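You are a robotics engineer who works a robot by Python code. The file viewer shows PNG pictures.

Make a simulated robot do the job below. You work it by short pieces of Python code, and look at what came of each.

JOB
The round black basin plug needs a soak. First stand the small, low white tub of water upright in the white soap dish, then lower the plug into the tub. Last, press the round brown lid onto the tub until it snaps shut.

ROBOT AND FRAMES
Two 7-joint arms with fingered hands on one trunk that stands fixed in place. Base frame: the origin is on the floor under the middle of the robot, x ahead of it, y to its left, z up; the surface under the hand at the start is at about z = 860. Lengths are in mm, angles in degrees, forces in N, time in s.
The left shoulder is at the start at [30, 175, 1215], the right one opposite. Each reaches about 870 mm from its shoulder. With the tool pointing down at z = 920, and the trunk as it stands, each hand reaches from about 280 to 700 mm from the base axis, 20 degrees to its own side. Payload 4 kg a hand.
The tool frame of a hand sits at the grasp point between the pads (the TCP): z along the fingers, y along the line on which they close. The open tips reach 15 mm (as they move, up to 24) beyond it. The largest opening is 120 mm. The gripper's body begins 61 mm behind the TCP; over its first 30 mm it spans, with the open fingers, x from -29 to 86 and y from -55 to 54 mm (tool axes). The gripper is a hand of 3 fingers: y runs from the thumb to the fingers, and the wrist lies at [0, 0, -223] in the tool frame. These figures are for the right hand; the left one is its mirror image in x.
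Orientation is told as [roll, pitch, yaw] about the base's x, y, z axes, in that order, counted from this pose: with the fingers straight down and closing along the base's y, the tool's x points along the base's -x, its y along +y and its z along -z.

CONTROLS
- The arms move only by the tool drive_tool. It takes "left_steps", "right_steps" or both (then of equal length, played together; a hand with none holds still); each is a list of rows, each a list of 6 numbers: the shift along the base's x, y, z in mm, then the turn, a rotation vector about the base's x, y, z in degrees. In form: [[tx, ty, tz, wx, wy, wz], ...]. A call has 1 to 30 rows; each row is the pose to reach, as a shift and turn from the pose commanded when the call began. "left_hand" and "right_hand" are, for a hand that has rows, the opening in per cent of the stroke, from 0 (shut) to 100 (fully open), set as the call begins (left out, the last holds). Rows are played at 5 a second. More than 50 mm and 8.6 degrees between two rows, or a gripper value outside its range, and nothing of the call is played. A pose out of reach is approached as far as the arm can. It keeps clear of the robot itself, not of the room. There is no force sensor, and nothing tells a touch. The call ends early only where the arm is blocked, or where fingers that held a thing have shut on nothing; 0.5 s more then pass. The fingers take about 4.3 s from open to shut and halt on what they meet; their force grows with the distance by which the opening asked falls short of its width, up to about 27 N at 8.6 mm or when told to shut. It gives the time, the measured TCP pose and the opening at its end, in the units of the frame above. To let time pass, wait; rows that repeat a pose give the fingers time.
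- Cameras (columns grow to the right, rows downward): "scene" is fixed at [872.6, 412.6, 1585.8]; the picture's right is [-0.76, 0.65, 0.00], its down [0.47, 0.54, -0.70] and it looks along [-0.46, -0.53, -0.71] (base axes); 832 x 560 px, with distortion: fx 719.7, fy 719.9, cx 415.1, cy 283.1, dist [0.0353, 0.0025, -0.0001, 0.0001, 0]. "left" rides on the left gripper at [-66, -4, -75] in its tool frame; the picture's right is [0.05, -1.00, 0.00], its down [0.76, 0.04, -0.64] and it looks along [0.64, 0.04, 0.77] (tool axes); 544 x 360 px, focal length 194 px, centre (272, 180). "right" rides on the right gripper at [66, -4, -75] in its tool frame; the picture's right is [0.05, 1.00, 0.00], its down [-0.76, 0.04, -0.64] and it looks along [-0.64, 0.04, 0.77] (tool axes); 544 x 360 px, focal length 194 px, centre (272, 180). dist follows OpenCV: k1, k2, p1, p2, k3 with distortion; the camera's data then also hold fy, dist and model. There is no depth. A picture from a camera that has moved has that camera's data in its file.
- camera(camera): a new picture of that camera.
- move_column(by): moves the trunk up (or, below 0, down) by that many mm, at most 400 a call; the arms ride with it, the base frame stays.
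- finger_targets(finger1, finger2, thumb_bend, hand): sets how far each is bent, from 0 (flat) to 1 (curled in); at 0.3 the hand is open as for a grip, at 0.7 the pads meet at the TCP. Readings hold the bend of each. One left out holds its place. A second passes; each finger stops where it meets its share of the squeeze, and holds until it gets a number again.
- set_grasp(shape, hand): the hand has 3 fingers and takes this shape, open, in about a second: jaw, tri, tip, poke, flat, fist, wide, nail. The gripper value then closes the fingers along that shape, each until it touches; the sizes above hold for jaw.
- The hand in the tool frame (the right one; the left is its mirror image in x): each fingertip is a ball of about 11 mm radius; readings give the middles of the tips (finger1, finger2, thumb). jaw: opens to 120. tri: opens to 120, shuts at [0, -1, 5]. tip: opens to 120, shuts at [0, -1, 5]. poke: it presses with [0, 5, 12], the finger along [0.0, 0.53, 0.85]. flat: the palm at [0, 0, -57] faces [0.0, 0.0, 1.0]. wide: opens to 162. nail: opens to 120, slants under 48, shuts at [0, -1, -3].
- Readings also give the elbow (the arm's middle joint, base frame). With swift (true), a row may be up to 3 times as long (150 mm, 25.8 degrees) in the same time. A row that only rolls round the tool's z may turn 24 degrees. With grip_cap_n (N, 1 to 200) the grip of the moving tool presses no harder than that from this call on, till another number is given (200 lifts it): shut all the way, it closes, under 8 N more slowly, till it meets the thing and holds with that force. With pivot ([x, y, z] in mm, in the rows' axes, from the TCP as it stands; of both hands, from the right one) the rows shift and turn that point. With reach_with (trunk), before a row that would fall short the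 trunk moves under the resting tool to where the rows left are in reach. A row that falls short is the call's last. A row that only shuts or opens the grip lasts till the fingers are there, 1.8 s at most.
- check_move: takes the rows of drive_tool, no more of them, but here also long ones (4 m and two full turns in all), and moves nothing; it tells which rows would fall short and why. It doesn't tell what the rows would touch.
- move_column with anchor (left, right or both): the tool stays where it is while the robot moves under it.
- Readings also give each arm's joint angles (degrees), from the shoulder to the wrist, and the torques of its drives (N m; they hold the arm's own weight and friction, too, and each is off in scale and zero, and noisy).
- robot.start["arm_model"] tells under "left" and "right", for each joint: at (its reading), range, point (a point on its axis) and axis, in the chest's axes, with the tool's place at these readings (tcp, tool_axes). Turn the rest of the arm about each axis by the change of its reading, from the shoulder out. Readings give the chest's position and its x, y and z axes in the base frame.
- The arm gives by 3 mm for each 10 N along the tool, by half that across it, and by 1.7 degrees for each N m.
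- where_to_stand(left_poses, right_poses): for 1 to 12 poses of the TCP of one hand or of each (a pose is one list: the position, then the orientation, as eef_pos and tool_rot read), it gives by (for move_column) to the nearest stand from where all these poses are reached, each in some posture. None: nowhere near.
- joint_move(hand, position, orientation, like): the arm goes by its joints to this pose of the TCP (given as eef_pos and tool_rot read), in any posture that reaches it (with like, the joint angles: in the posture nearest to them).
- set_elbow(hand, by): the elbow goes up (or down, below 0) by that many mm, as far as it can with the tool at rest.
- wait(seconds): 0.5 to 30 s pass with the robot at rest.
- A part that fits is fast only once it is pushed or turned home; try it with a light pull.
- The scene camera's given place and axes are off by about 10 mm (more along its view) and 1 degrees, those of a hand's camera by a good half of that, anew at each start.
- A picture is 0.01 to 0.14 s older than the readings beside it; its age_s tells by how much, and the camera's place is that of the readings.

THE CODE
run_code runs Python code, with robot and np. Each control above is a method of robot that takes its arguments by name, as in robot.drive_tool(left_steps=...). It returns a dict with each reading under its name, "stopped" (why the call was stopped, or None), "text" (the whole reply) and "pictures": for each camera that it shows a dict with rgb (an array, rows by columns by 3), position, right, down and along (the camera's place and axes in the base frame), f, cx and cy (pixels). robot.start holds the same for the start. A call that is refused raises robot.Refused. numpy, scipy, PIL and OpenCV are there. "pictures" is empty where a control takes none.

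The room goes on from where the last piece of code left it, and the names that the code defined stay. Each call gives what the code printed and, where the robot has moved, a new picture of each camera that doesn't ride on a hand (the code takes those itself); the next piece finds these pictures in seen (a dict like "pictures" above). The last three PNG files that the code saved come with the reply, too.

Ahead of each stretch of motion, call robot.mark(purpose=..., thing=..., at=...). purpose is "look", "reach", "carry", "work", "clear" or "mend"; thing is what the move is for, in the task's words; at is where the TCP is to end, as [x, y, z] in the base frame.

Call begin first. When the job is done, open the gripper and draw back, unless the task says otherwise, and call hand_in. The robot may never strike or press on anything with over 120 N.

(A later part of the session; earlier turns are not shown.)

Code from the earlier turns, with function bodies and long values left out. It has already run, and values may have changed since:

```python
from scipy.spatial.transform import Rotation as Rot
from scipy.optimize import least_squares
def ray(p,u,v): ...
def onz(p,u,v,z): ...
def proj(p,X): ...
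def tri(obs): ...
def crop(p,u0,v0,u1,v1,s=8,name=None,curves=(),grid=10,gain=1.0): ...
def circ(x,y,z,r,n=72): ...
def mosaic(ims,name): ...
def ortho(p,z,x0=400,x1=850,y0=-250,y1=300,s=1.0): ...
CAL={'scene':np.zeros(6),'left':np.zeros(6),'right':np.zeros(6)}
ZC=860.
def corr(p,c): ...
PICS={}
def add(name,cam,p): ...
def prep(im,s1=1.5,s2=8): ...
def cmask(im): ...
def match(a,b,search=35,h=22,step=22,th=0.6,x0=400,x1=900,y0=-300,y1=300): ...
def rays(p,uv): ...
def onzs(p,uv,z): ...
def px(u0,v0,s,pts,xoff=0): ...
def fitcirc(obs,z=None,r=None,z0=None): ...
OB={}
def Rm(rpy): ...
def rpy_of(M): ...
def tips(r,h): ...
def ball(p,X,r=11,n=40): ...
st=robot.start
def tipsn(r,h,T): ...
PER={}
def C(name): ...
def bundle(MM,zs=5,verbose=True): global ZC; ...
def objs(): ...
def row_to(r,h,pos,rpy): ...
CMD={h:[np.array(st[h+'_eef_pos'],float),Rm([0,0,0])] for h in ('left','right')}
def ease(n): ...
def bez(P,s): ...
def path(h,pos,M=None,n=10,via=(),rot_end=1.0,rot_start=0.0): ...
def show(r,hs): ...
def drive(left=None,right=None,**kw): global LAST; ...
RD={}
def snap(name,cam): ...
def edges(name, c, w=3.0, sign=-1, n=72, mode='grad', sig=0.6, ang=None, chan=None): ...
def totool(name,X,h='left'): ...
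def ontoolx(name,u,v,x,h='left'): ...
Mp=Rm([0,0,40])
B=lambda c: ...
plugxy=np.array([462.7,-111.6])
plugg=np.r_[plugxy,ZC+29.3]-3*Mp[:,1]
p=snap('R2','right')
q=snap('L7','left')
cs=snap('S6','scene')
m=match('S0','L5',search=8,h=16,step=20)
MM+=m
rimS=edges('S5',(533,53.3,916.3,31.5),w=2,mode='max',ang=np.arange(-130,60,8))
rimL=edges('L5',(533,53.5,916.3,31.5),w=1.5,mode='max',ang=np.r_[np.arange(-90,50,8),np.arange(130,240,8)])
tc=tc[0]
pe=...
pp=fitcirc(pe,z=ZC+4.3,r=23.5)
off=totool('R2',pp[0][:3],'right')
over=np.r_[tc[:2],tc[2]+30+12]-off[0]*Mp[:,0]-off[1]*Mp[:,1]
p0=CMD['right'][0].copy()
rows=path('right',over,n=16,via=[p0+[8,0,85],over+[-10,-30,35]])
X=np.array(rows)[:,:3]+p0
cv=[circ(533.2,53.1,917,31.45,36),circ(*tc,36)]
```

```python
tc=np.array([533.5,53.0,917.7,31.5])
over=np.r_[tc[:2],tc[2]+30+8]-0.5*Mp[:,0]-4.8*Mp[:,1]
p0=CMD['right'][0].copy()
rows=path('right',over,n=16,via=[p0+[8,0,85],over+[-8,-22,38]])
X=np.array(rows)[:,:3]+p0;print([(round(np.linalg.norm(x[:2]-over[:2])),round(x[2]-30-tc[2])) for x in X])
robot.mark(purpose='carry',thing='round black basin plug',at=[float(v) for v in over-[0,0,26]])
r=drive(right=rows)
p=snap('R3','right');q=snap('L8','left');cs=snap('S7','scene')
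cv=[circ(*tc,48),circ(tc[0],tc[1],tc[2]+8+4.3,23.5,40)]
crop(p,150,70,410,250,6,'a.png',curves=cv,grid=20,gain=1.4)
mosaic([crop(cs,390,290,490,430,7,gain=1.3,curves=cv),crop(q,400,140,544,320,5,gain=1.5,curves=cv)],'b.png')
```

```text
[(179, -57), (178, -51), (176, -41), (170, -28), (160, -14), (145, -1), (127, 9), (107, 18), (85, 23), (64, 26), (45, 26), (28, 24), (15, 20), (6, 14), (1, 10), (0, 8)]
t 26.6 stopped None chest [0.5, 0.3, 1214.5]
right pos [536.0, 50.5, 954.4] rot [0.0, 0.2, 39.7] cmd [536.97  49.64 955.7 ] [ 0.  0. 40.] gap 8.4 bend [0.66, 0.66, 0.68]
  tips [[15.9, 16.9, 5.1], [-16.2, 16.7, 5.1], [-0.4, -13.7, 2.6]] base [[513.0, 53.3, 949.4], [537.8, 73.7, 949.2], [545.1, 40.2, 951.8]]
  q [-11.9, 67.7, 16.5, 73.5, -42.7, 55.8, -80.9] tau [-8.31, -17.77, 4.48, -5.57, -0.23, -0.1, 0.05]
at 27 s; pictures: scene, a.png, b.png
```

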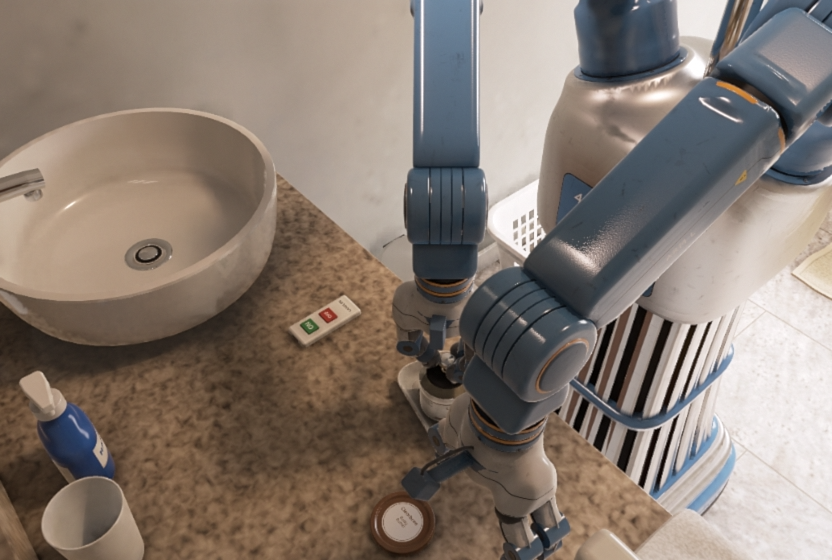

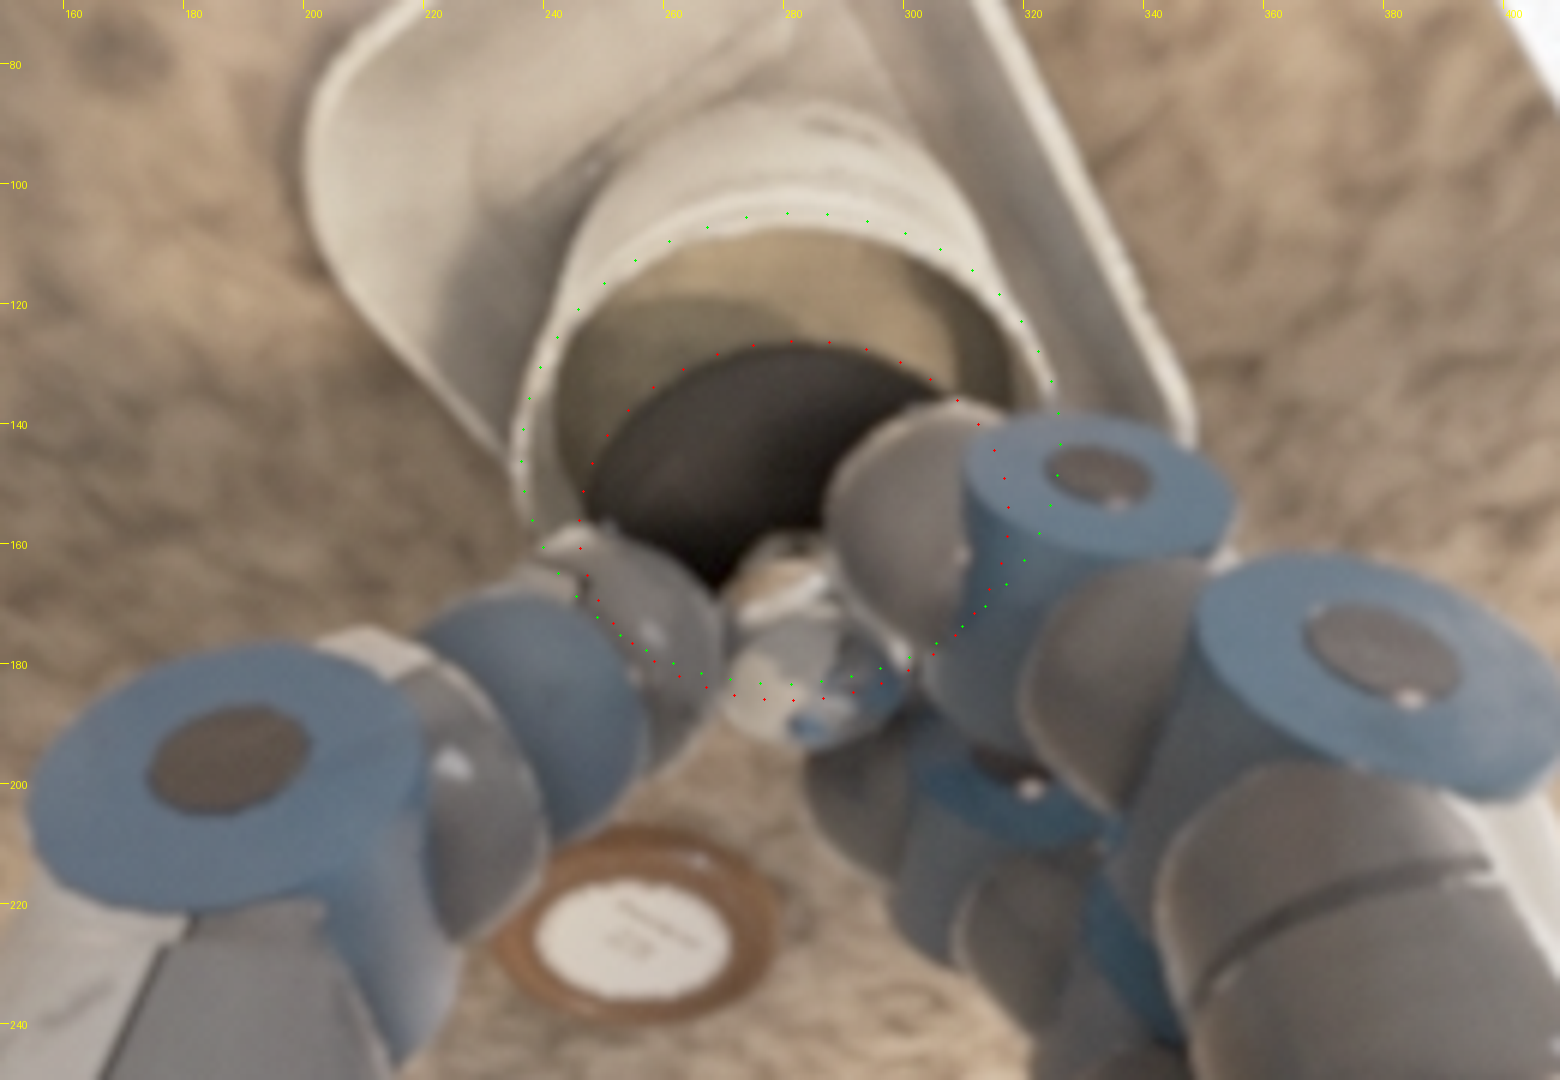

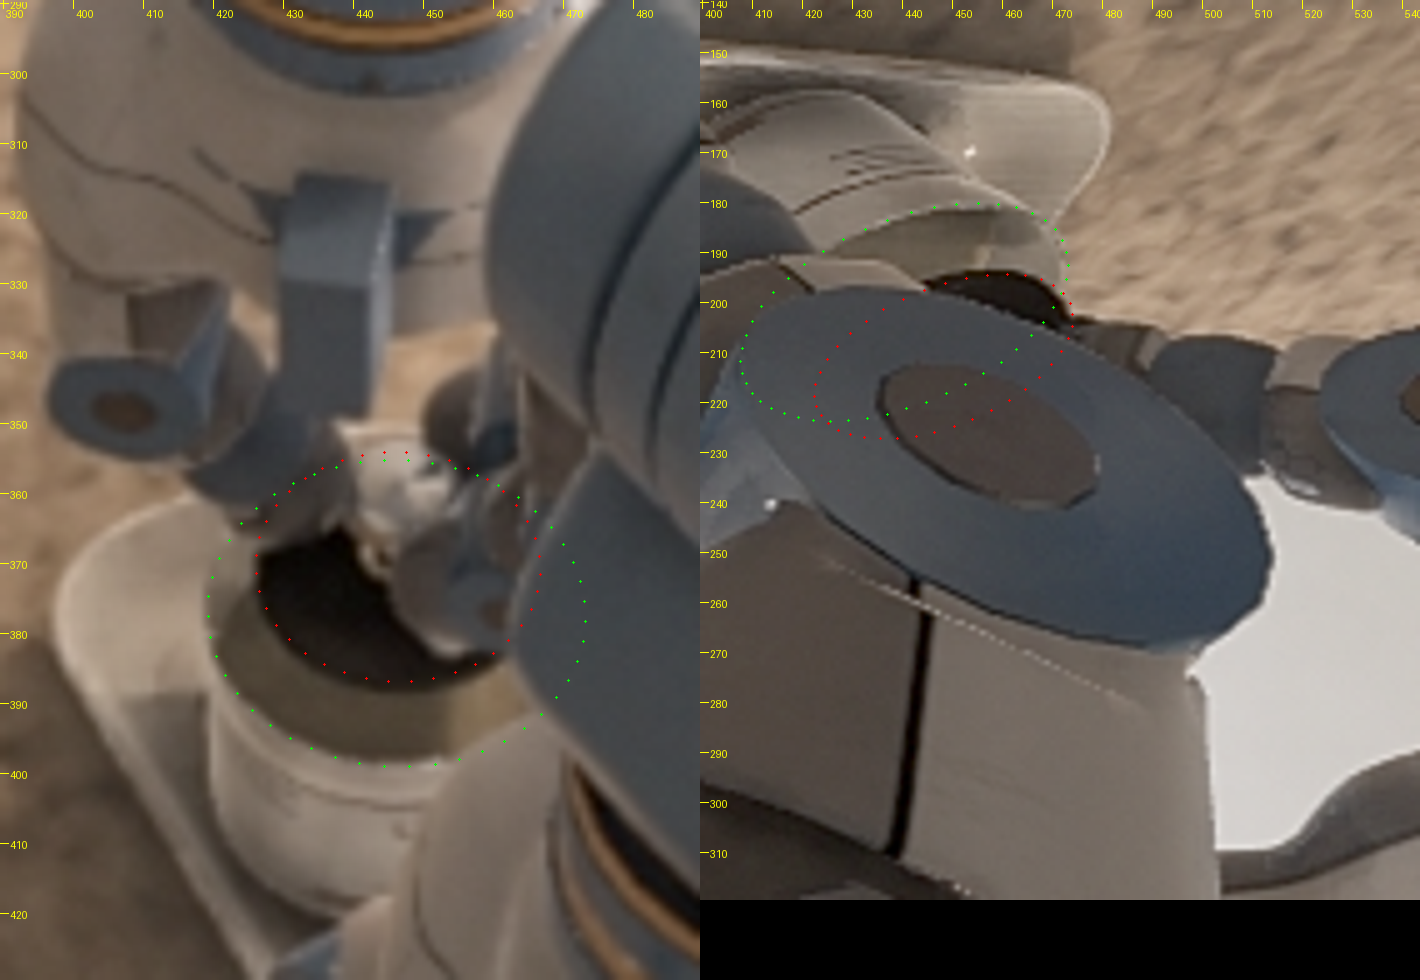

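```python
for x in (25,25.7,26.5): print(ontoolx('R3',332.5,148.6,x,'right'),ontoolx('R3',380,178.5,x+1.3,'right'))
print('thumb ball',ontoolx('R3',235.5,189,0,'right'),ontoolx('R3',187.7,196.3,13,'right'))
X,e=tri([(C('S6'),417.3,303.2),(C('L7'),508.4,216.3)]);print(totool('R2',X,'right'),e)
X,e=tri([(C('S6'),427,293.8),(C('L7'),513.5,233.8)]);print(totool('R2',X,'right'),e)
def clear(zr,dy=0,op=0):
    rim=circ(0.5,4.8+dy,zr,31.3,360)
    caps=[((16,16.8+op,5.1),(16,25.5+op,1),10.5),((16,25.5+op,1),(16,39+op*.7,-21),10.8),((0,-13.7-op,2.6),(0,-22-op,-4),11.5),((0,-22-op,-4),(0,-38-op*.7,-22),12)]
    out=[]
    for a,b,rr in caps:
        a=np.array(a);b=np.array(b);t=np.clip((rim-a)@(b-a)/((b-a)@(b-a)),0,1)
        out.append(np.linalg.norm(rim-(a+t[:,None]*(b-a)),axis=1).min()-rr)
    return np.round(out,1)
for zr in (13,12,11,10,9,8):
    print(zr,clear(zr),clear(zr,0,4),'| shifted',clear(zr,3),clear(zr,3,4))
```

```text
[25.   25.29 -0.31] [ 26.3   38.27 -23.62]
[25.7  24.82 -1.51] [ 27.    37.6  -24.51]
[26.5  24.29 -2.89] [ 27.8   36.83 -25.52]
thumb ball [  0.  -22.5  -5.3] [ 13.   -38.68 -24.79]
[-25.41  24.54  -0.25] [np.float64(0.6662095922855382), np.float64(0.6662095922855069)]
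[-27.04  37.73 -22.86] [np.float64(0.3167017544151358), np.float64(0.31670175441504045)]
13 [2.6 2.4 4.6 5.6] [1.  1.4 2.1 5. ] | shifted [3.8 3.5 2.7 5.1] [2.2 2.1 0.4 5.2]
12 [1.7 1.5 3.8 4.6] [0.1 0.4 1.3 4. ] | shifted [3.  2.7 2.  4.1] [ 1.3  1.1 -0.5  4.2]
11 [0.9 0.6 3.  3.7] [-0.7 -0.6  0.5  3. ] | shifted [2.2 1.9 1.2 3.1] [ 0.5  0.2 -1.3  3.2]
10 [ 0.  -0.3  2.3  2.7] [-1.6 -1.5 -0.2  2. ] | shifted [1.4 1.1 0.4 2.1] [-0.4 -0.7 -2.1  2.2]
9 [-0.8 -1.1  1.5  1.8] [-2.5 -2.5 -1.   1. ] | shifted [ 0.7  0.4 -0.4  1.1] [-1.3 -1.6 -2.9  1.2]
8 [-1.6 -1.9  0.7  0.8] [-3.3 -3.5 -1.8  0. ] | shifted [-0.  -0.3 -1.2  0.1] [-2.1 -2.4 -3.7  0.3]
at 27 s; pictures: none, as the robot has not moved
```

```python
low=CMD['right'][0]-2.0*Mp[:,1];low[2]=929.8
robot.mark(purpose='carry',thing='round black basin plug',at=[float(v) for v in low])
r=drive(right=path('right',low,n=9))
p=snap('R4','right');q=snap('L9','left');cs=snap('S8','scene')
cv=[circ(*tc,48)]
crop(p,150,90,410,270,6,'a.png',curves=cv,grid=20,gain=1.4)
mosaic([crop(cs,390,300,490,440,7,gain=1.3,curves=cv),crop(q,400,140,544,320,5,gain=1.5,curves=cv)],'b.png')
```

```text
t 28.6 stopped None chest [0.5, 0.4, 1214.5]
right pos [538.3, 48.0, 931.3] rot [0.0, 0.1, 39.7] cmd [538.25  48.11 929.8 ] [ 0.  0. 40.] gap 8.4 bend [0.66, 0.66, 0.68]
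  tips [[15.9, 16.9, 5.1], [-16.2, 16.7, 5.1], [-0.4, -13.7, 2.6]] base [[515.3, 50.8, 926.2], [540.1, 71.2, 926.2], [547.4, 37.7, 928.7]]
  q [-11.4, 70.4, 15.5, 72.5, -43.5, 53.8, -80.9] tau [-8.18, -17.32, 3.89, -5.26, -0.38, -0.12, 0.0]
at 29 s; pictures: scene, a.png, b.png
```

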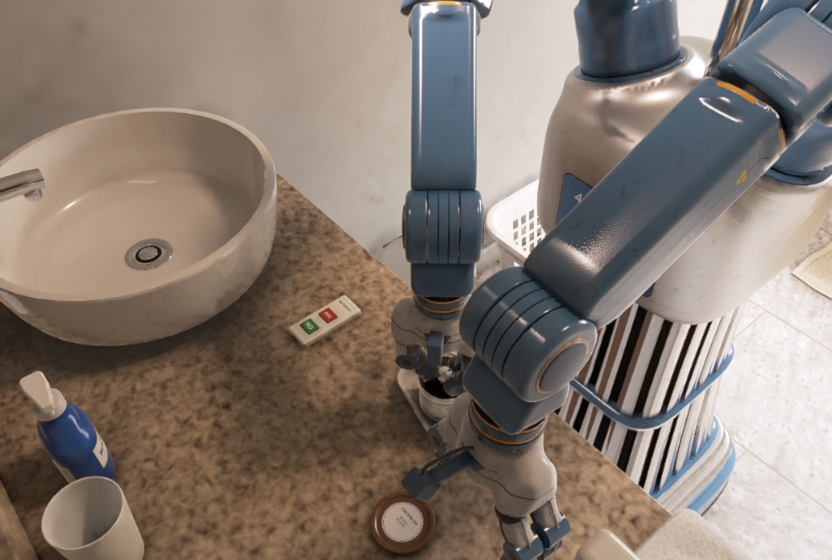

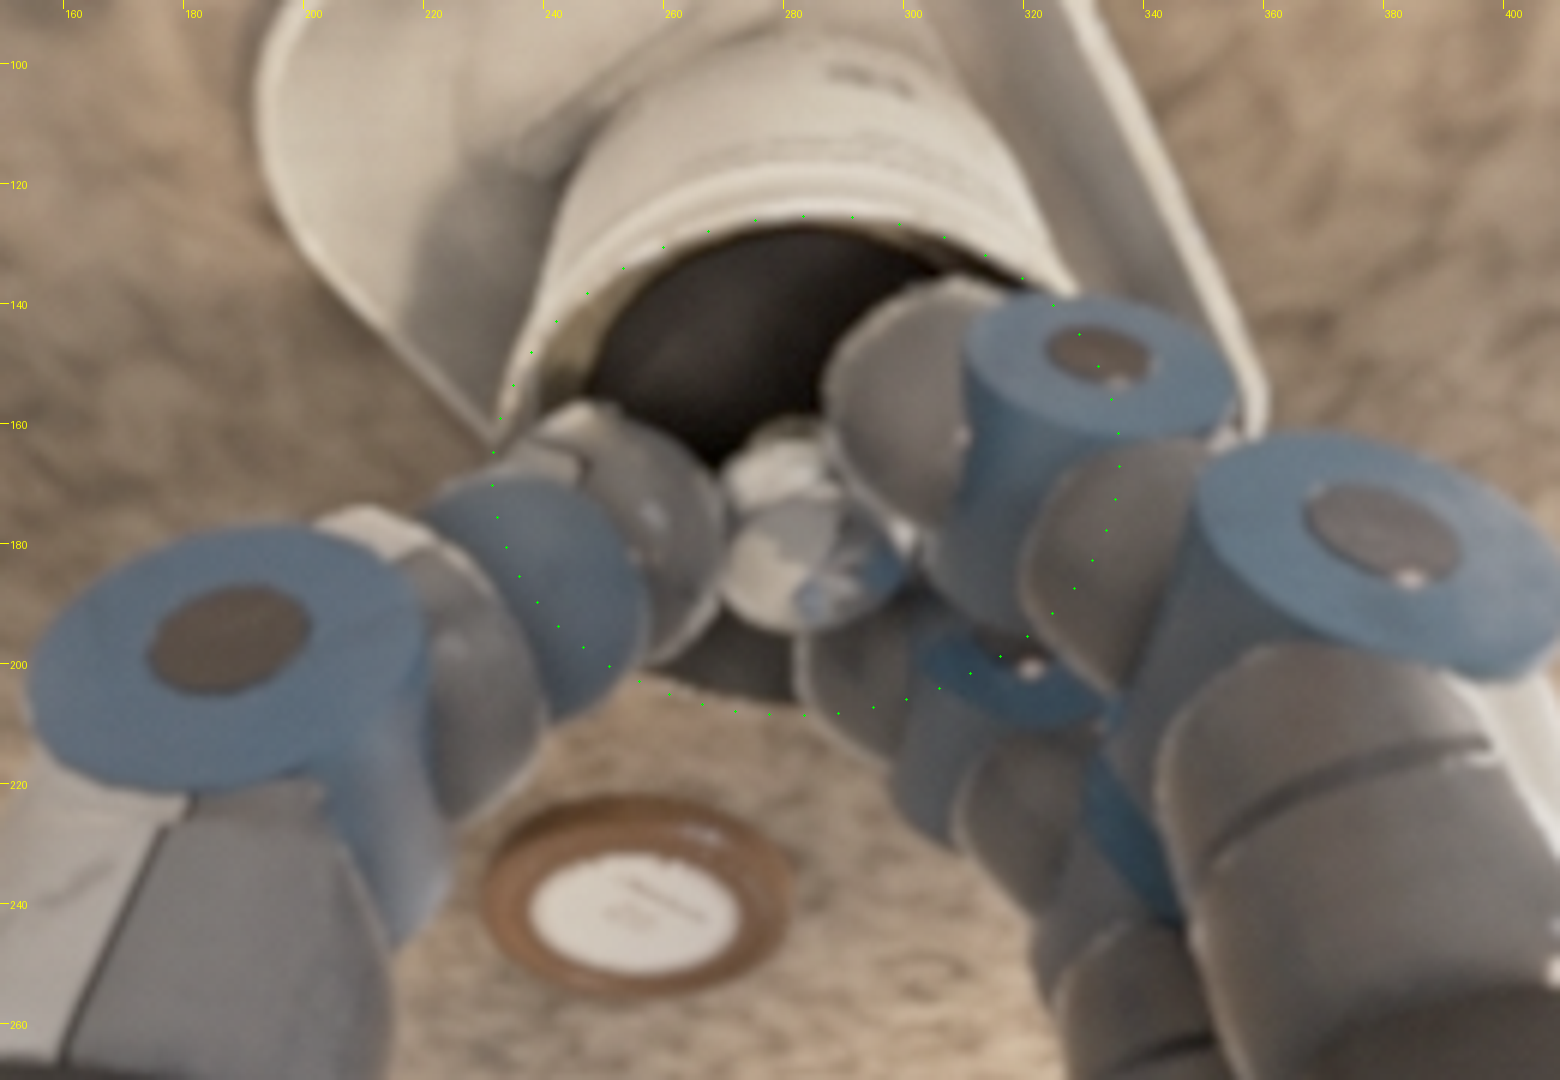

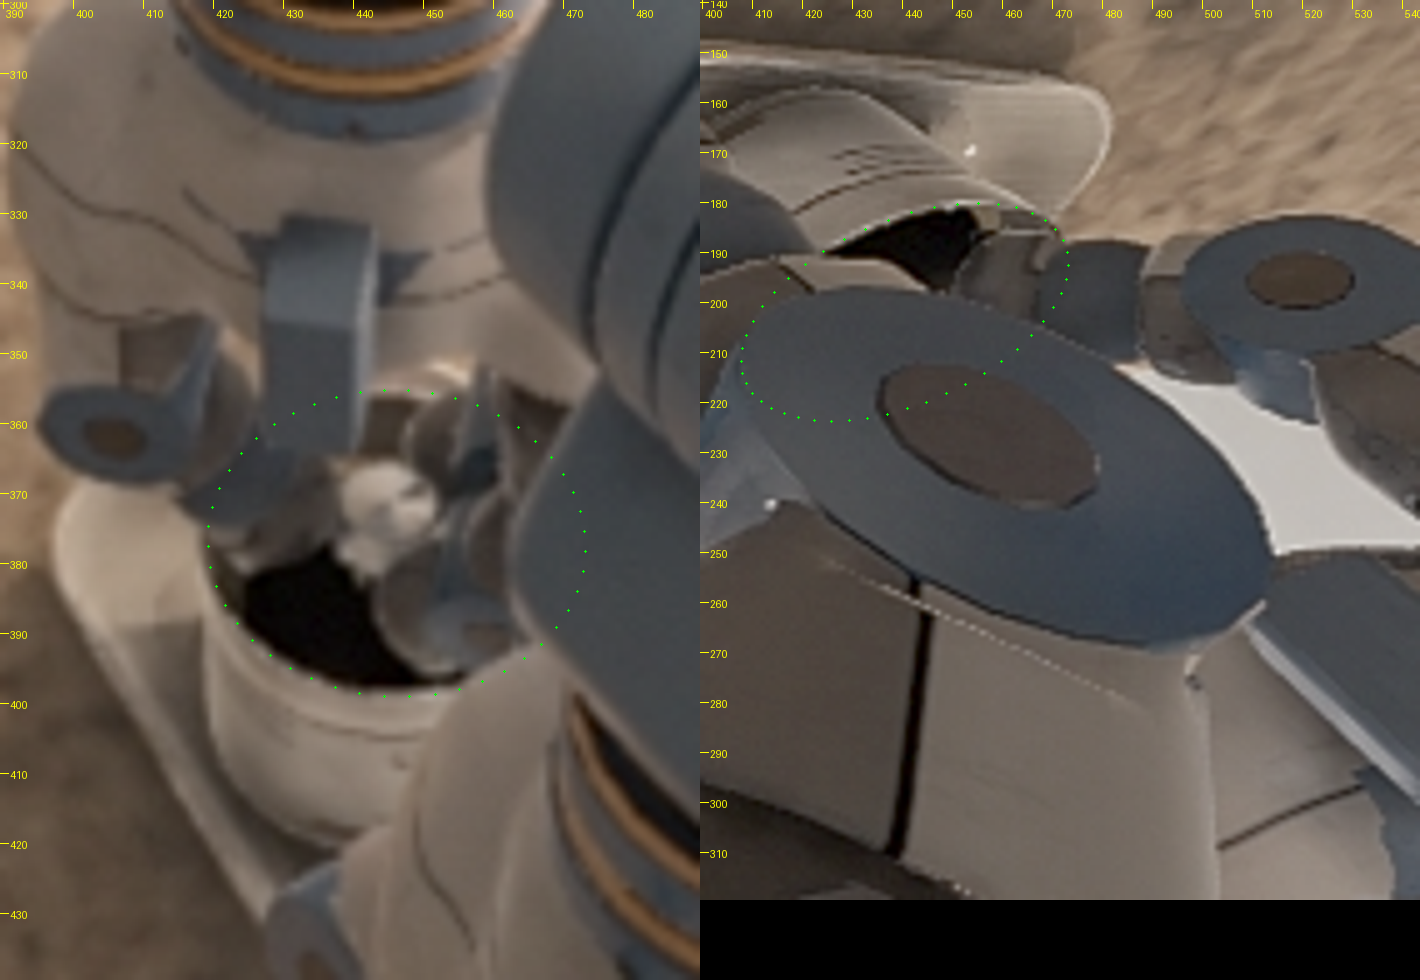

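```python
def perfit(n,ref='S0'):
    PER.pop(n,None)
    m=match(ref,n,search=8,h=16,step=18,x1=760)
    ua=np.array([k[2] for k in m]);ub=np.array([k[3] for k in m]);Xa=onzs(C(ref),ua,ZC)
    def res(x):
        d=(onzs(corr(PICS[n],CAL[PICS[n]['cam']]+x),ub,ZC)-Xa)[:,:2].ravel()
        return np.r_[np.sign(d)*np.sqrt(np.log1p((d/0.3)**2)),x/[1,1,1,.2,.2,.2]]
    a=C(n);s=least_squares(res,np.zeros(6));PER[n]=s.x;b=C(n)
    h=PICS[n]['cam'];t=np.array(RD[n][h+'_eef_pos'])
    A=np.stack([a['right'],a['down'],a['along']],1);Bm=np.stack([b['right'],b['down'],b['along']],1)
    t2=b['position']+Bm@A.T@(t-a['position'])
    print(n,len(m),'read',t,'by picture',t2,'rot',Rot.from_matrix(Bm@A.T).as_rotvec(degrees=True))
    return t2
for n in ('R1','R2','R3','R4','L9'): perfit(n)
mosaic([crop(C(n),395,345,475,430,7,curves=[circ(*tc,24)],gain=1.3) for n in ('S5','S7','S8')],'a.png')
mosaic([crop(C(n),400,145,500,215,8,curves=[circ(*tc,24)],gain=1.4) for n in ('L6','L9')],'b.png')
crop(C('R4'),210,100,360,230,8,'c.png',curves=[circ(*tc,48),circ(tc[0],tc[1],tc[2]-15,30.2,48)],gain=1.6)
```

```text
R1 101 read [ 464.4 -113.5  943. ] by picture [ 464.14 -112.79  942.83] rot [ 0.02  0.07 -0.03]
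R2 62 read [ 464.5 -112.5  889.1] by picture [ 465.19 -112.66  889.14] rot [ 0.06 -0.   -0.  ]
R3 59 read [536.   50.5 954.4] by picture [536.21  50.62 954.01] rot [-0.08  0.1  -0.21]
R4 47 read [538.3  48.  931.3] by picture [540.27  48.1  931.64] rot [-0.1  -0.1  -0.16]
L9 94 read [ 639.3  223.8 1000.6] by picture [ 640.12  222.99 1000.86] rot [ 0.01  0.01 -0.  ]
at 29 s; pictures: a.png, b.png, c.png
```

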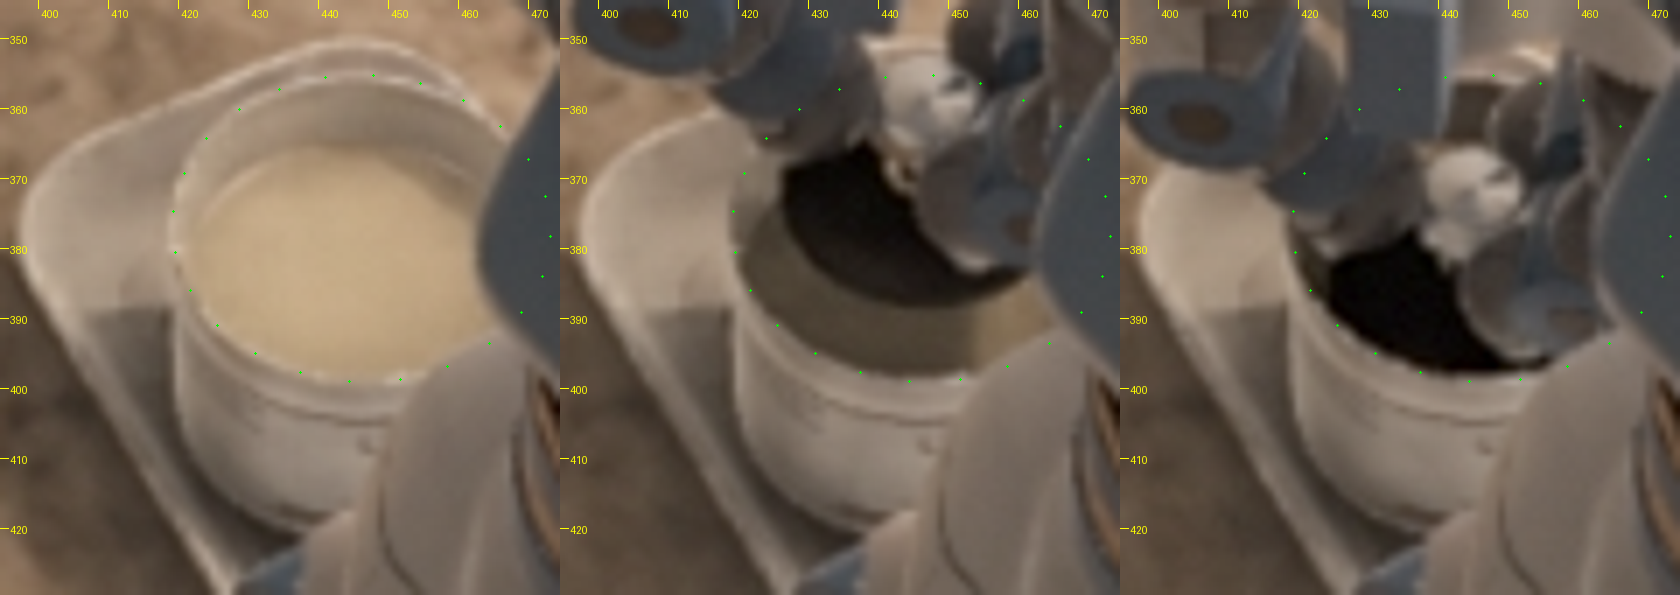

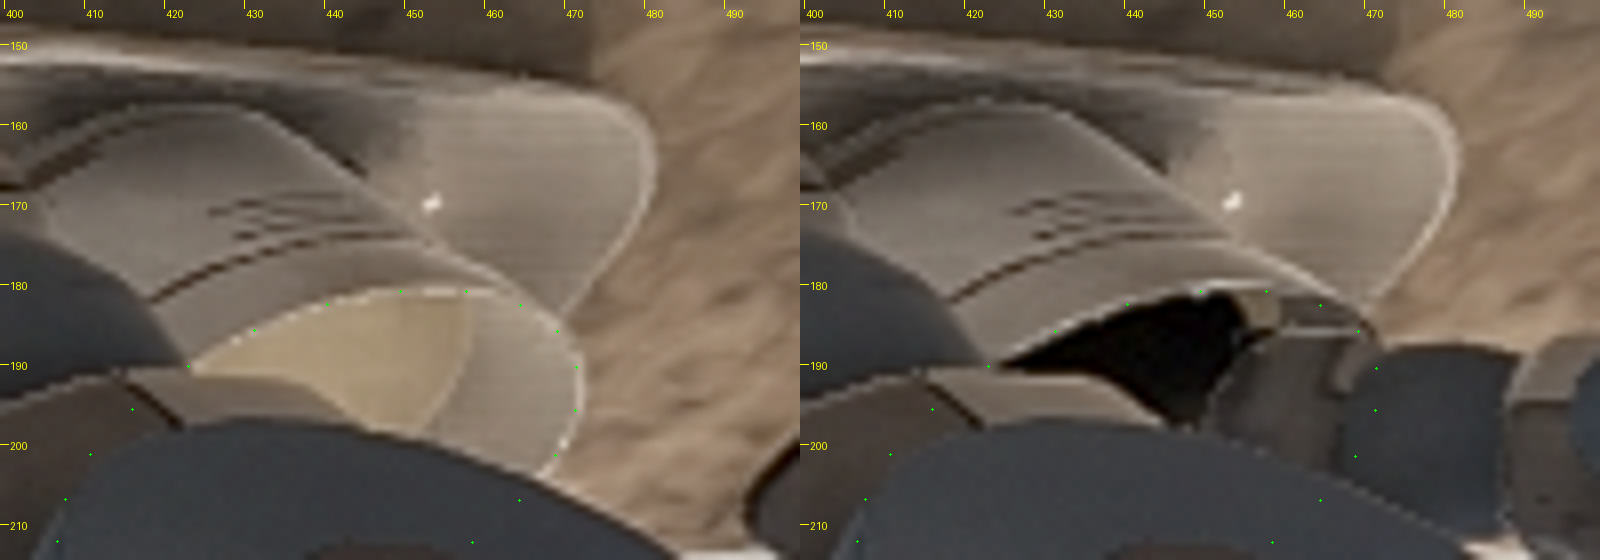

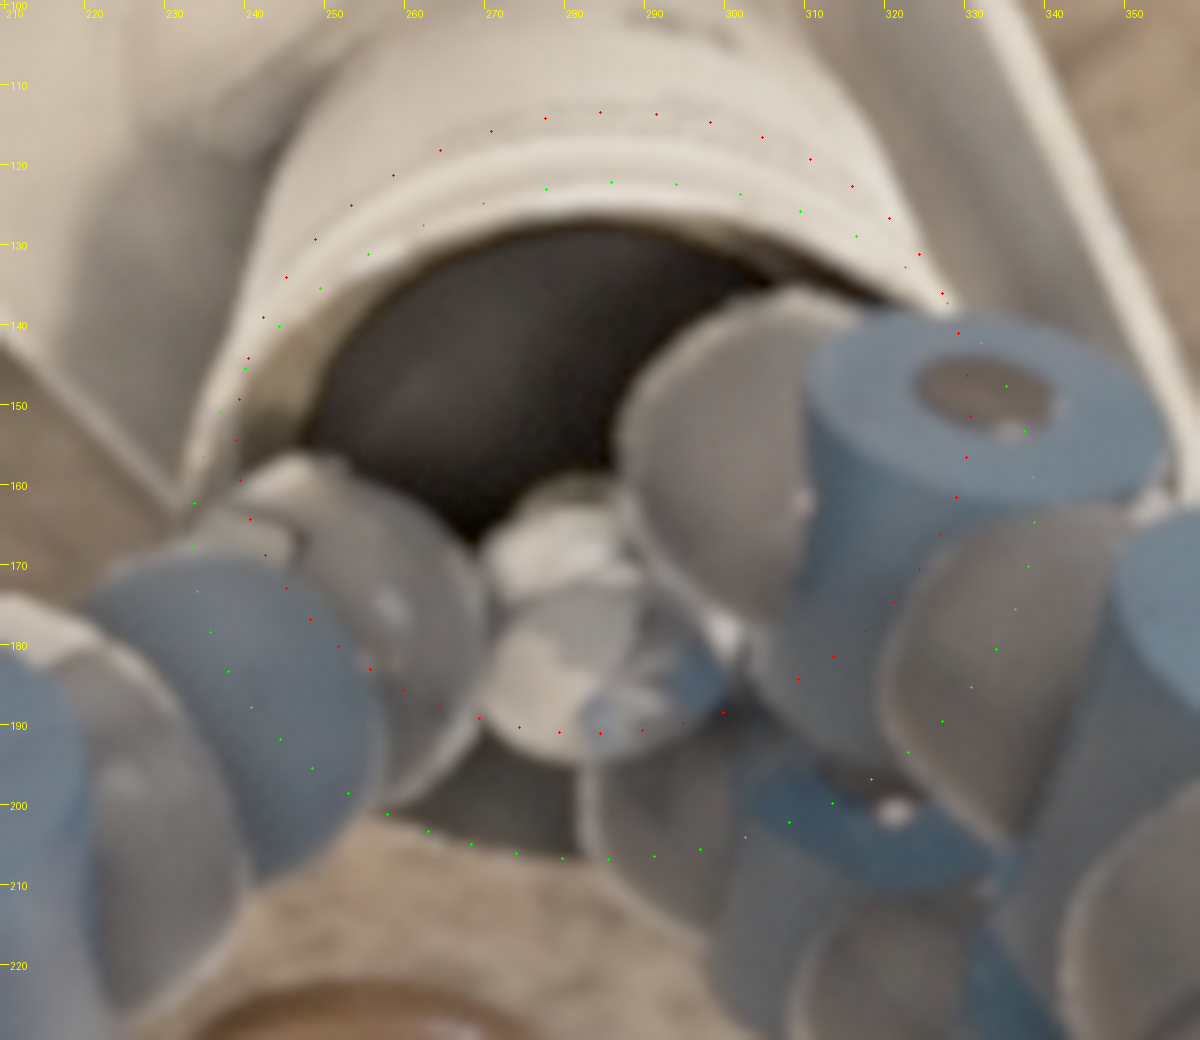

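```python
r=drive(right=[[-0.6,0.2,-1.2,0,0,0],[-1.2,0.3,-2.4,0,0,0]])
print()
if abs(r['right_eef_pos'][2]-928.8)<1.8:
    r=drive(right=[[0]*6]*2,right_hand=14.5)
p=snap('R5','right');q=snap('L10','left');cs=snap('S9','scene')
cv=[circ(*tc,48)]
crop(p,150,90,410,270,6,'a.png',curves=cv,grid=20,gain=1.4)
mosaic([crop(cs,390,300,490,440,7,gain=1.3,curves=cv),crop(q,400,140,544,320,5,gain=1.5,curves=cv)],'b.png')
```

```text
t 29.1 stopped None chest [0.4, 0.4, 1214.5]
right pos [537.3, 48.8, 928.2] rot [0.0, 0.1, 39.7] cmd [537.05  48.41 927.4 ] [ 0.  0. 40.] gap 8.4 bend [0.66, 0.66, 0.68]
  tips [[16.0, 15.6, 4.6], [-15.3, 16.0, 4.5], [-0.4, -13.7, 2.6]] base [[515.0, 50.6, 923.6], [538.8, 70.9, 923.7], [546.4, 38.5, 925.6]]
  q [-11.4, 70.4, 15.4, 72.9, -43.6, 53.4, -80.6] tau [-7.66, -16.92, 3.74, -4.41, -0.25, -0.03, 0.06]

t 30.6 stopped None chest [0.0, 0.3, 1214.5]
right pos [537.2, 49.2, 931.0] rot [0.0, 0.0, 39.8] cmd [537.05  48.41 927.4 ] [ 0.  0. 40.] gap 19.2 bend [0.65, 0.64, 0.65]
  tips [[15.1, 19.4, 4.8], [-15.4, 20.6, 3.4], [0.8, -16.8, 2.1]] base [[513.2, 54.4, 926.2], [535.8, 74.9, 927.6], [547.3, 35.8, 928.9]]
  q [-11.4, 70.3, 15.5, 72.8, -43.6, 53.5, -80.7] tau [-7.34, -15.11, 3.19, -3.74, -0.36, -0.21, 0.05]
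at 31 s; pictures: scene, a.png, b.png
```

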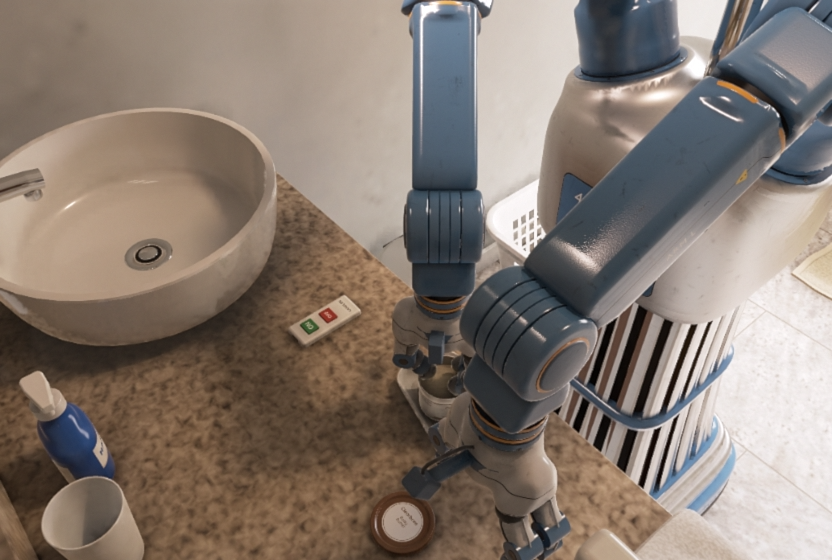

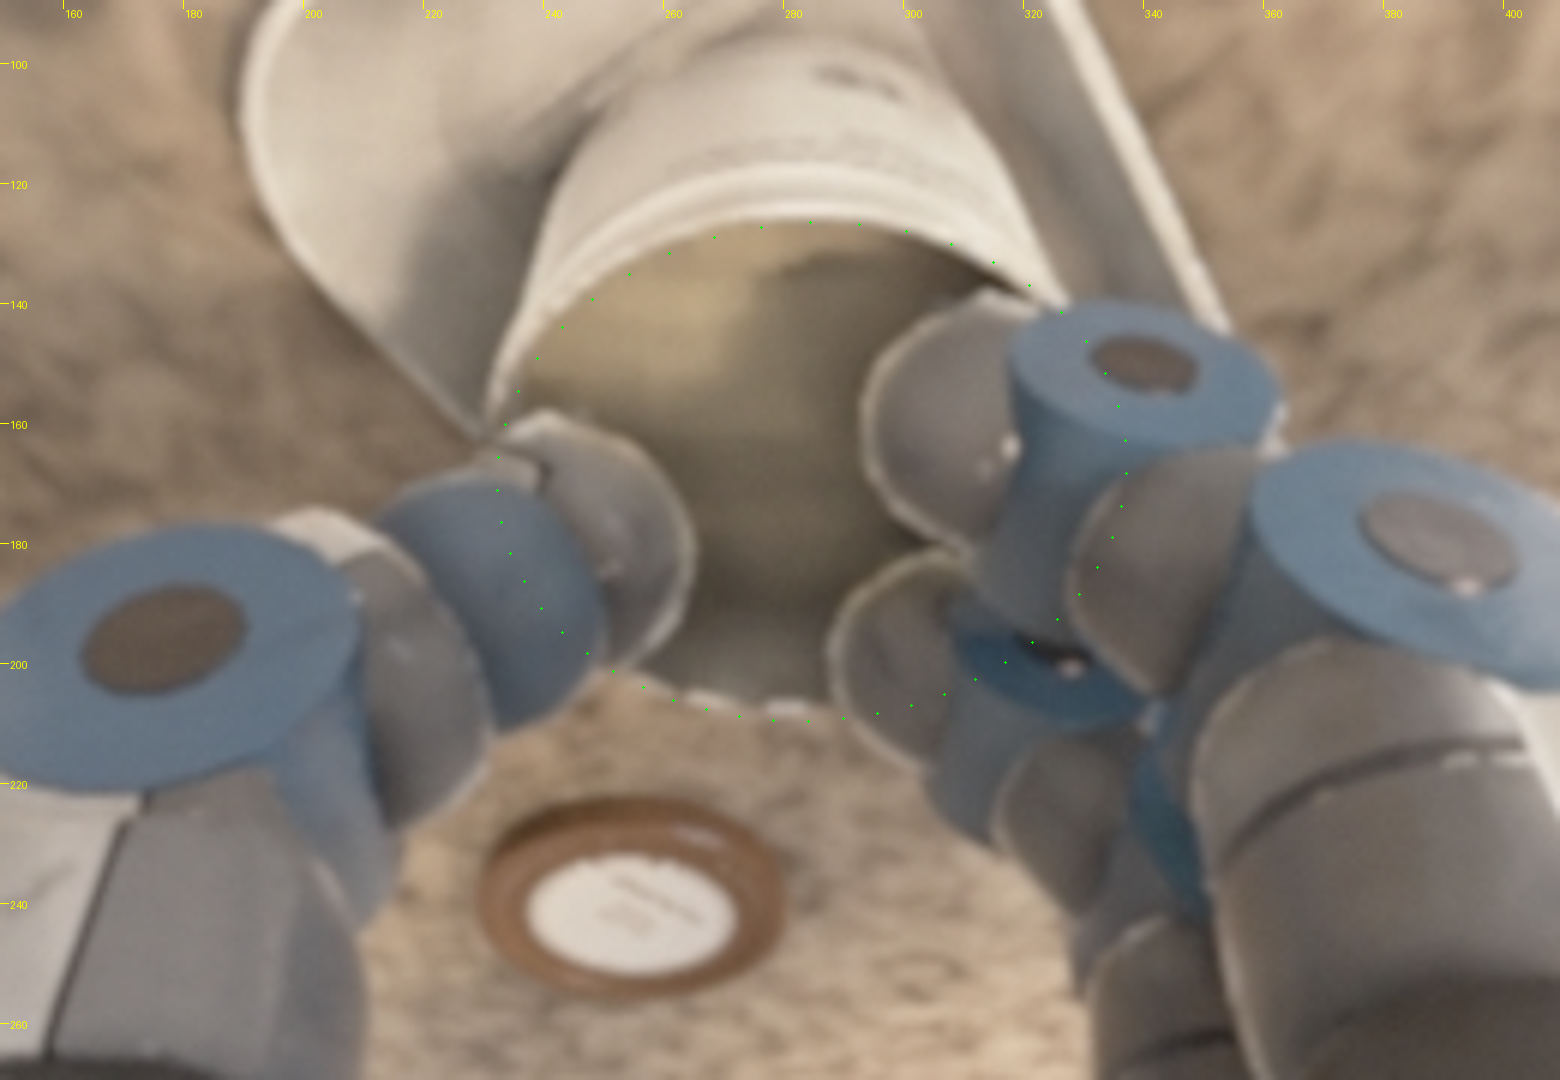

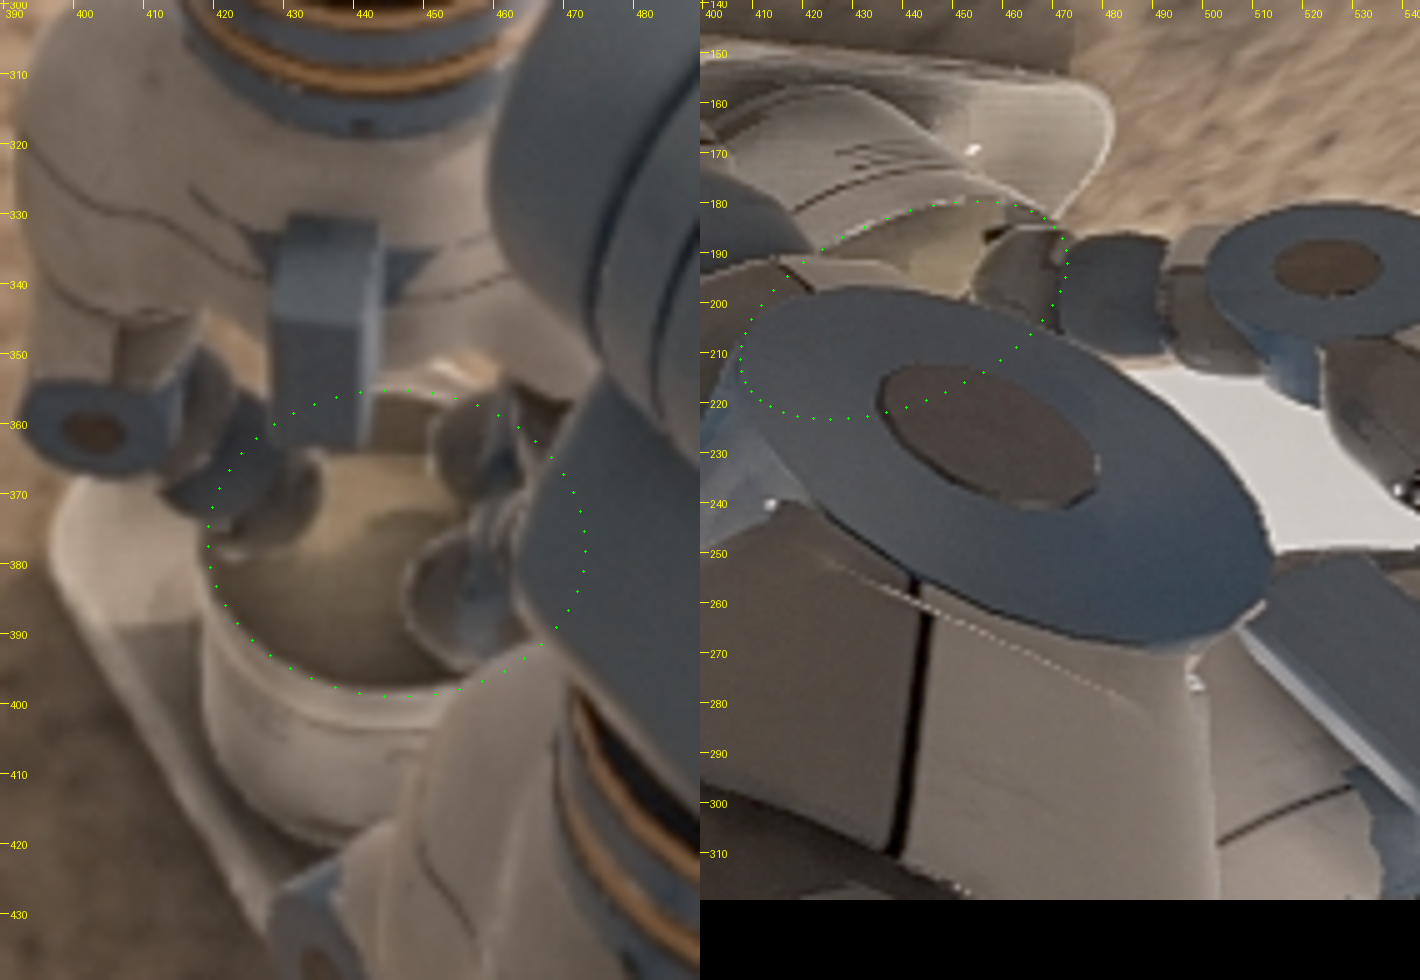

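```python
RD['S5']=RD['R1']
for w in (3,4,5,6,7):
    print(w,'thumb',ontoolx('S5',378,268.6,-w,'right'),ontoolx('R1',219,156.3,w,'right'),'f2',ontoolx('S5',417.8,280.9,-15.3-w,'right'),ontoolx('R1',310,182.2,-15.3+w,'right'),'| L2 f1',ontoolx('L2',188,141.7,-15.5-w),'th',ontoolx('L2',349,159.3,-w))
red=lambda a:100*(a[...,0]-a[...,1])/(a.sum(2)+10)
lab=edges('L6',(670.3,137.4,867,22.5),w=1.5)
print(fitcirc([('L6',lab)]+OB['lidlabel'],z0=867),fitcirc([OB['lidtop'][2]]+OB['lidtop'],z0=867))
for n,uv in OB['lidbot']: print(n,np.linalg.norm(onzs(C(n),uv,ZC)[:,:2]-[670.3,137.5],axis=1))
cur={'left_eef_pos':CMD['left'][0],'left_tool_rot':rpy_of(CMD['left'][1])}
for t in (0,1,2,3,4):
    print(t,robot.check_move(left_steps=[row_to(cur,'left',[670,138,920],[0,-t,-4]),row_to(cur,'left',[670,138,874],[0,-t,-4])])['text'])
am=st['arm_model']['left']
def fk(q,h='left'):
    a=st['arm_model'][h];P=np.array(a['point']+[a['tcp']],float);A=np.array(a['axis'],float);T=np.array(a['tool_axes'],float)
    for i in range(7):
        Rr=Rot.from_rotvec(A[i]/np.linalg.norm(A[i])*np.radians(q[i]-a['at'][i])).as_matrix()
        P[i+1:]=(P[i+1:]-P[i])@Rr.T+P[i];A[i+1:]=A[i+1:]@Rr.T;T=T@Rr.T
    return P,A,T
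for e in (2,10,20,25,30,35,40,45,50):
    q=list(am['at']);q[3]=e;P,_,_=fk(q);print(e,np.linalg.norm(P[5]-P[1]).round(1),end='; ')
```

```text
3 thumb [ -3.   -32.66  21.06] [  3.   -35.72  22.73] f2 [-18.3   24.26  19.05] [-12.3   24.95  19.23] | L2 f1 [-18.5   39.8   23.05] th [ -3.   -46.69  22.1 ]
4 thumb [ -4.   -32.38  20.01] [  4.   -35.28  21.24] f2 [-19.3   24.46  17.98] [-11.3   24.59  18.05] | L2 f1 [-19.5   38.82  21.15] th [ -4.   -46.07  20.68]
5 thumb [ -5.   -32.09  18.97] [  5.   -34.85  19.75] f2 [-20.3   24.66  16.92] [-10.3   24.24  16.88] | L2 f1 [-20.5   37.83  19.26] th [ -5.   -45.45  19.26]
6 thumb [ -6.   -31.81  17.93] [  6.   -34.42  18.26] f2 [-21.3   24.86  15.85] [-9.3  23.88 15.7 ] | L2 f1 [-21.5   36.85  17.36] th [ -6.   -44.83  17.84]
7 thumb [ -7.   -31.53  16.88] [  7.   -33.99  16.78] f2 [-22.3   25.06  14.79] [-8.3  23.52 14.52] | L2 f1 [-22.5   35.87  15.46] th [ -7.   -44.21  16.42]
(array([670.02, 137.62, 866.9 ,  22.32]), np.float64(0.15)) (array([670.19, 137.55, 867.67,  34.74]), np.float64(0.3))
S0 [33.43 32.64 31.86 31.82 31.99 32.73 34.11]
L3 [34.53 34.35 34.17 34.4  34.59 35.08 35.07]
L4 [34.56 34.58 34.22 35.02 35.01]
0 left hand would fall short: row 2 (row 2: the arm is stretched; short by 30.0 mm and 0.0 degrees; the last pose is in reach with the trunk moved by -50.0 mm; with reach_with the robot looks for a place from which the rows are in reach)
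left fingertips at the last pose, as now bent (base frame): [[688.0, 191.0, 869.0], [658.0, 193.0, 869.0], [666.0, 83.0, 870.0]]
1 left hand would fall short: row 2 (row 2: the arm is stretched; short by 9.0 mm and 0.0 degrees; the last pose is in reach with the trunk moved by -50.0 mm; with reach_with the robot looks for a place from which the rows are in reach)
left fingertips at the last pose, as now bent (base frame): [[688.0, 191.0, 870.0], [658.0, 193.0, 869.0], [666.0, 83.0, 870.0]]
2 every row is in reach
left fingertips at the last pose, as now bent (base frame): [[688.0, 191.0, 870.0], [658.0, 193.0, 869.0], [666.0, 83.0, 870.0]]
3 every row is in reach
left fingertips at the last pose, as now bent (base frame): [[688.0, 191.0, 870.0], [658.0, 193.0, 869.0], [666.0, 83.0, 870.0]]
4 every row is in reach
left fingertips at the last pose, as now bent (base frame): [[688.0, 191.0, 870.0], [658.0, 193.0, 868.0], [666.0, 83.0, 870.0]]
2 641.1; 10 643.8; 20 642.7; 25 640.4; 30 636.8; 35 632.0; 40 626.0; 45 618.9; 50 610.5;
at 31 s; pictures: scene
```

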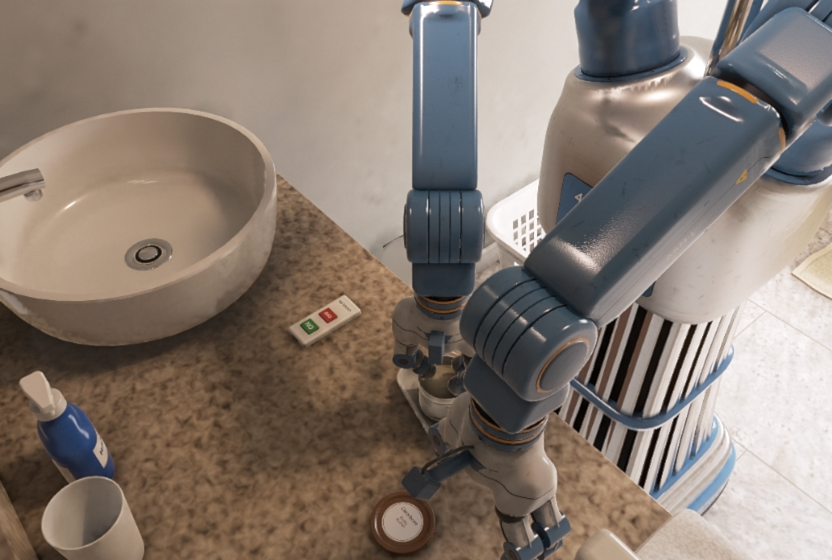

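```python
lidxy=np.array([670.2,137.55])
Ml=Rm([0,-0.8,-4]);Mr=Rm([0,0,60])
p0=CMD['right'][0].copy();rpark=np.array([438,-113,1065.])
rrows=path('right',rpark,Mr,n=12,via=[p0+[0,0,120]],rot_start=0.2)
lover=np.r_[lidxy,1003]+0.6*Ml[:,1]
lrows=path('left',lover,Ml,n=8)
rrows2=rrows+[rrows[-1]];lrows2=[[0.]*6]*5+lrows
print(np.array(rrows)[:4].round(1))
c=robot.check_move(left_steps=lrows2,right_steps=rrows2);print(c['text'])
assert 'every row' in c['text']
robot.mark(purpose='clear',thing='round black basin plug',at=[float(v) for v in rpark])
r=drive(left=lrows2,right=rrows2,right_hand=100)
robot.mark(purpose='reach',thing='round brown lid',at=[670.2,138.1,876.])
r=robot.move_column(by=-90);LAST=r
for h in CMD: CMD[h][0]=CMD[h][0]+[0,0,-90]
show(r,['left','right'])
p=snap('R6','right');q=snap('L11','left');cs=snap('S10','scene')
perfit('R6');perfit('L11')
cv=[circ(*tc,48),circ(*lidxy,ZC+8.4,34.75)]
crop(C('L11'),0,0,544,360,3,'a.png',curves=cv,grid=50,gain=1.3)
crop(C('R6'),0,0,544,360,3,'b.png',curves=cv,grid=50)
```

```text
[[ -0.   -0.1   4.4   0.    0.    0. ]
 [ -0.6  -0.9  17.4   0.    0.    0. ]
 [ -2.8  -4.6  37.6   0.    0.    0. ]
 [ -8.7 -14.1  62.    0.    0.    1.2]]
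every row is in reach
left fingertips at the last pose, as now bent (base frame): [[688.0, 191.0, 999.0], [658.0, 193.0, 998.0], [666.0, 83.0, 999.0]]
right fingertips at the last pose, as now bent (base frame): [[413.0, -116.0, 1061.0], [428.0, -90.0, 1061.0], [452.0, -121.0, 1063.0]]
t 33.6 stopped None chest [0.7, 0.2, 1214.5]
left pos [670.9, 136.8, 1002.9] rot [0.3, -0.9, -4.1] cmd [ 670.24  138.15 1003.  ] [-0.  -0.8 -4. ] gap 87.4 bend [0.41, 0.41, 0.41]
  tips [[-14.1, 54.3, 4.6], [15.0, 54.0, 5.8], [0.6, -55.1, 3.6]] base [[688.9, 190.0, 998.8], [659.9, 191.8, 997.1], [666.4, 81.9, 999.0]]
  q [-4.8, 76.0, -5.0, 29.5, -16.0, 75.4, 93.5] tau [-6.43, -21.24, 0.11, -3.54, -0.06, 0.12, -0.15]
right pos [437.8, -112.9, 1064.7] rot [-0.1, 0.1, 59.9] cmd [ 438. -113. 1065.] [ 0.  0. 60.] gap 119.1 bend [0.3, 0.3, 0.27]
  tips [[14.5, 70.8, 5.2], [-15.0, 70.6, 5.3], [0.0, -72.5, 2.3]] base [[369.3, -90.0, 1059.4], [384.2, -64.5, 1059.3], [500.5, -149.3, 1062.5]]
  q [6.7, 32.4, 23.1, 112.0, -42.3, 51.4, -105.4] tau [-6.64, -12.26, 4.03, -5.08, -0.33, -0.27, 0.11]
t 35.4 stopped None chest [-0.2, -0.7, 1124.4]
left pos [669.5, 137.4, 915.3] rot [0.3, -0.9, -4.1] cmd [670.24 138.15 913.  ] [-0.  -0.8 -4. ] gap 87.4 bend [0.41, 0.41, 0.41]
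  tips [[-14.1, 54.3, 4.6], [15.0, 54.0, 5.8], [0.6, -55.1, 3.6]] base [[687.5, 190.6, 911.2], [658.5, 192.4, 909.5], [665.0, 82.5, 911.4]]
  q [-4.4, 75.9, -3.4, 29.7, -17.6, 75.4, 93.9] tau [-6.13, -20.96, 0.03, -3.08, -0.04, -0.03, -0.12]
right pos [437.9, -112.2, 974.8] rot [-0.1, 0.0, 59.9] cmd [ 438. -113.  975.] [ 0.  0. 60.] gap 119.0 bend [0.3, 0.3, 0.27]
  tips [[14.5, 70.8, 5.2], [-15.0, 70.6, 5.3], [0.0, -72.5, 2.3]] base [[369.4, -89.2, 969.5], [384.4, -63.8, 969.4], [500.6, -148.6, 972.6]]
  q [7.9, 32.7, 24.6, 111.9, -43.1, 52.0, -104.7] tau [-6.84, -12.1, 4.09, -5.19, -0.34, -0.11, 0.08]
R6 105 read [ 437.9 -112.2  974.8] by picture [ 437.86 -112.32  975.65] rot [ 0.04  0.05 -0.07]
L11 35 read [669.5 137.4 915.3] by picture [670.36 136.2  914.71] rot [-0.06  0.04  0.04]
at 36 s; pictures: scene, a.png, b.png
```

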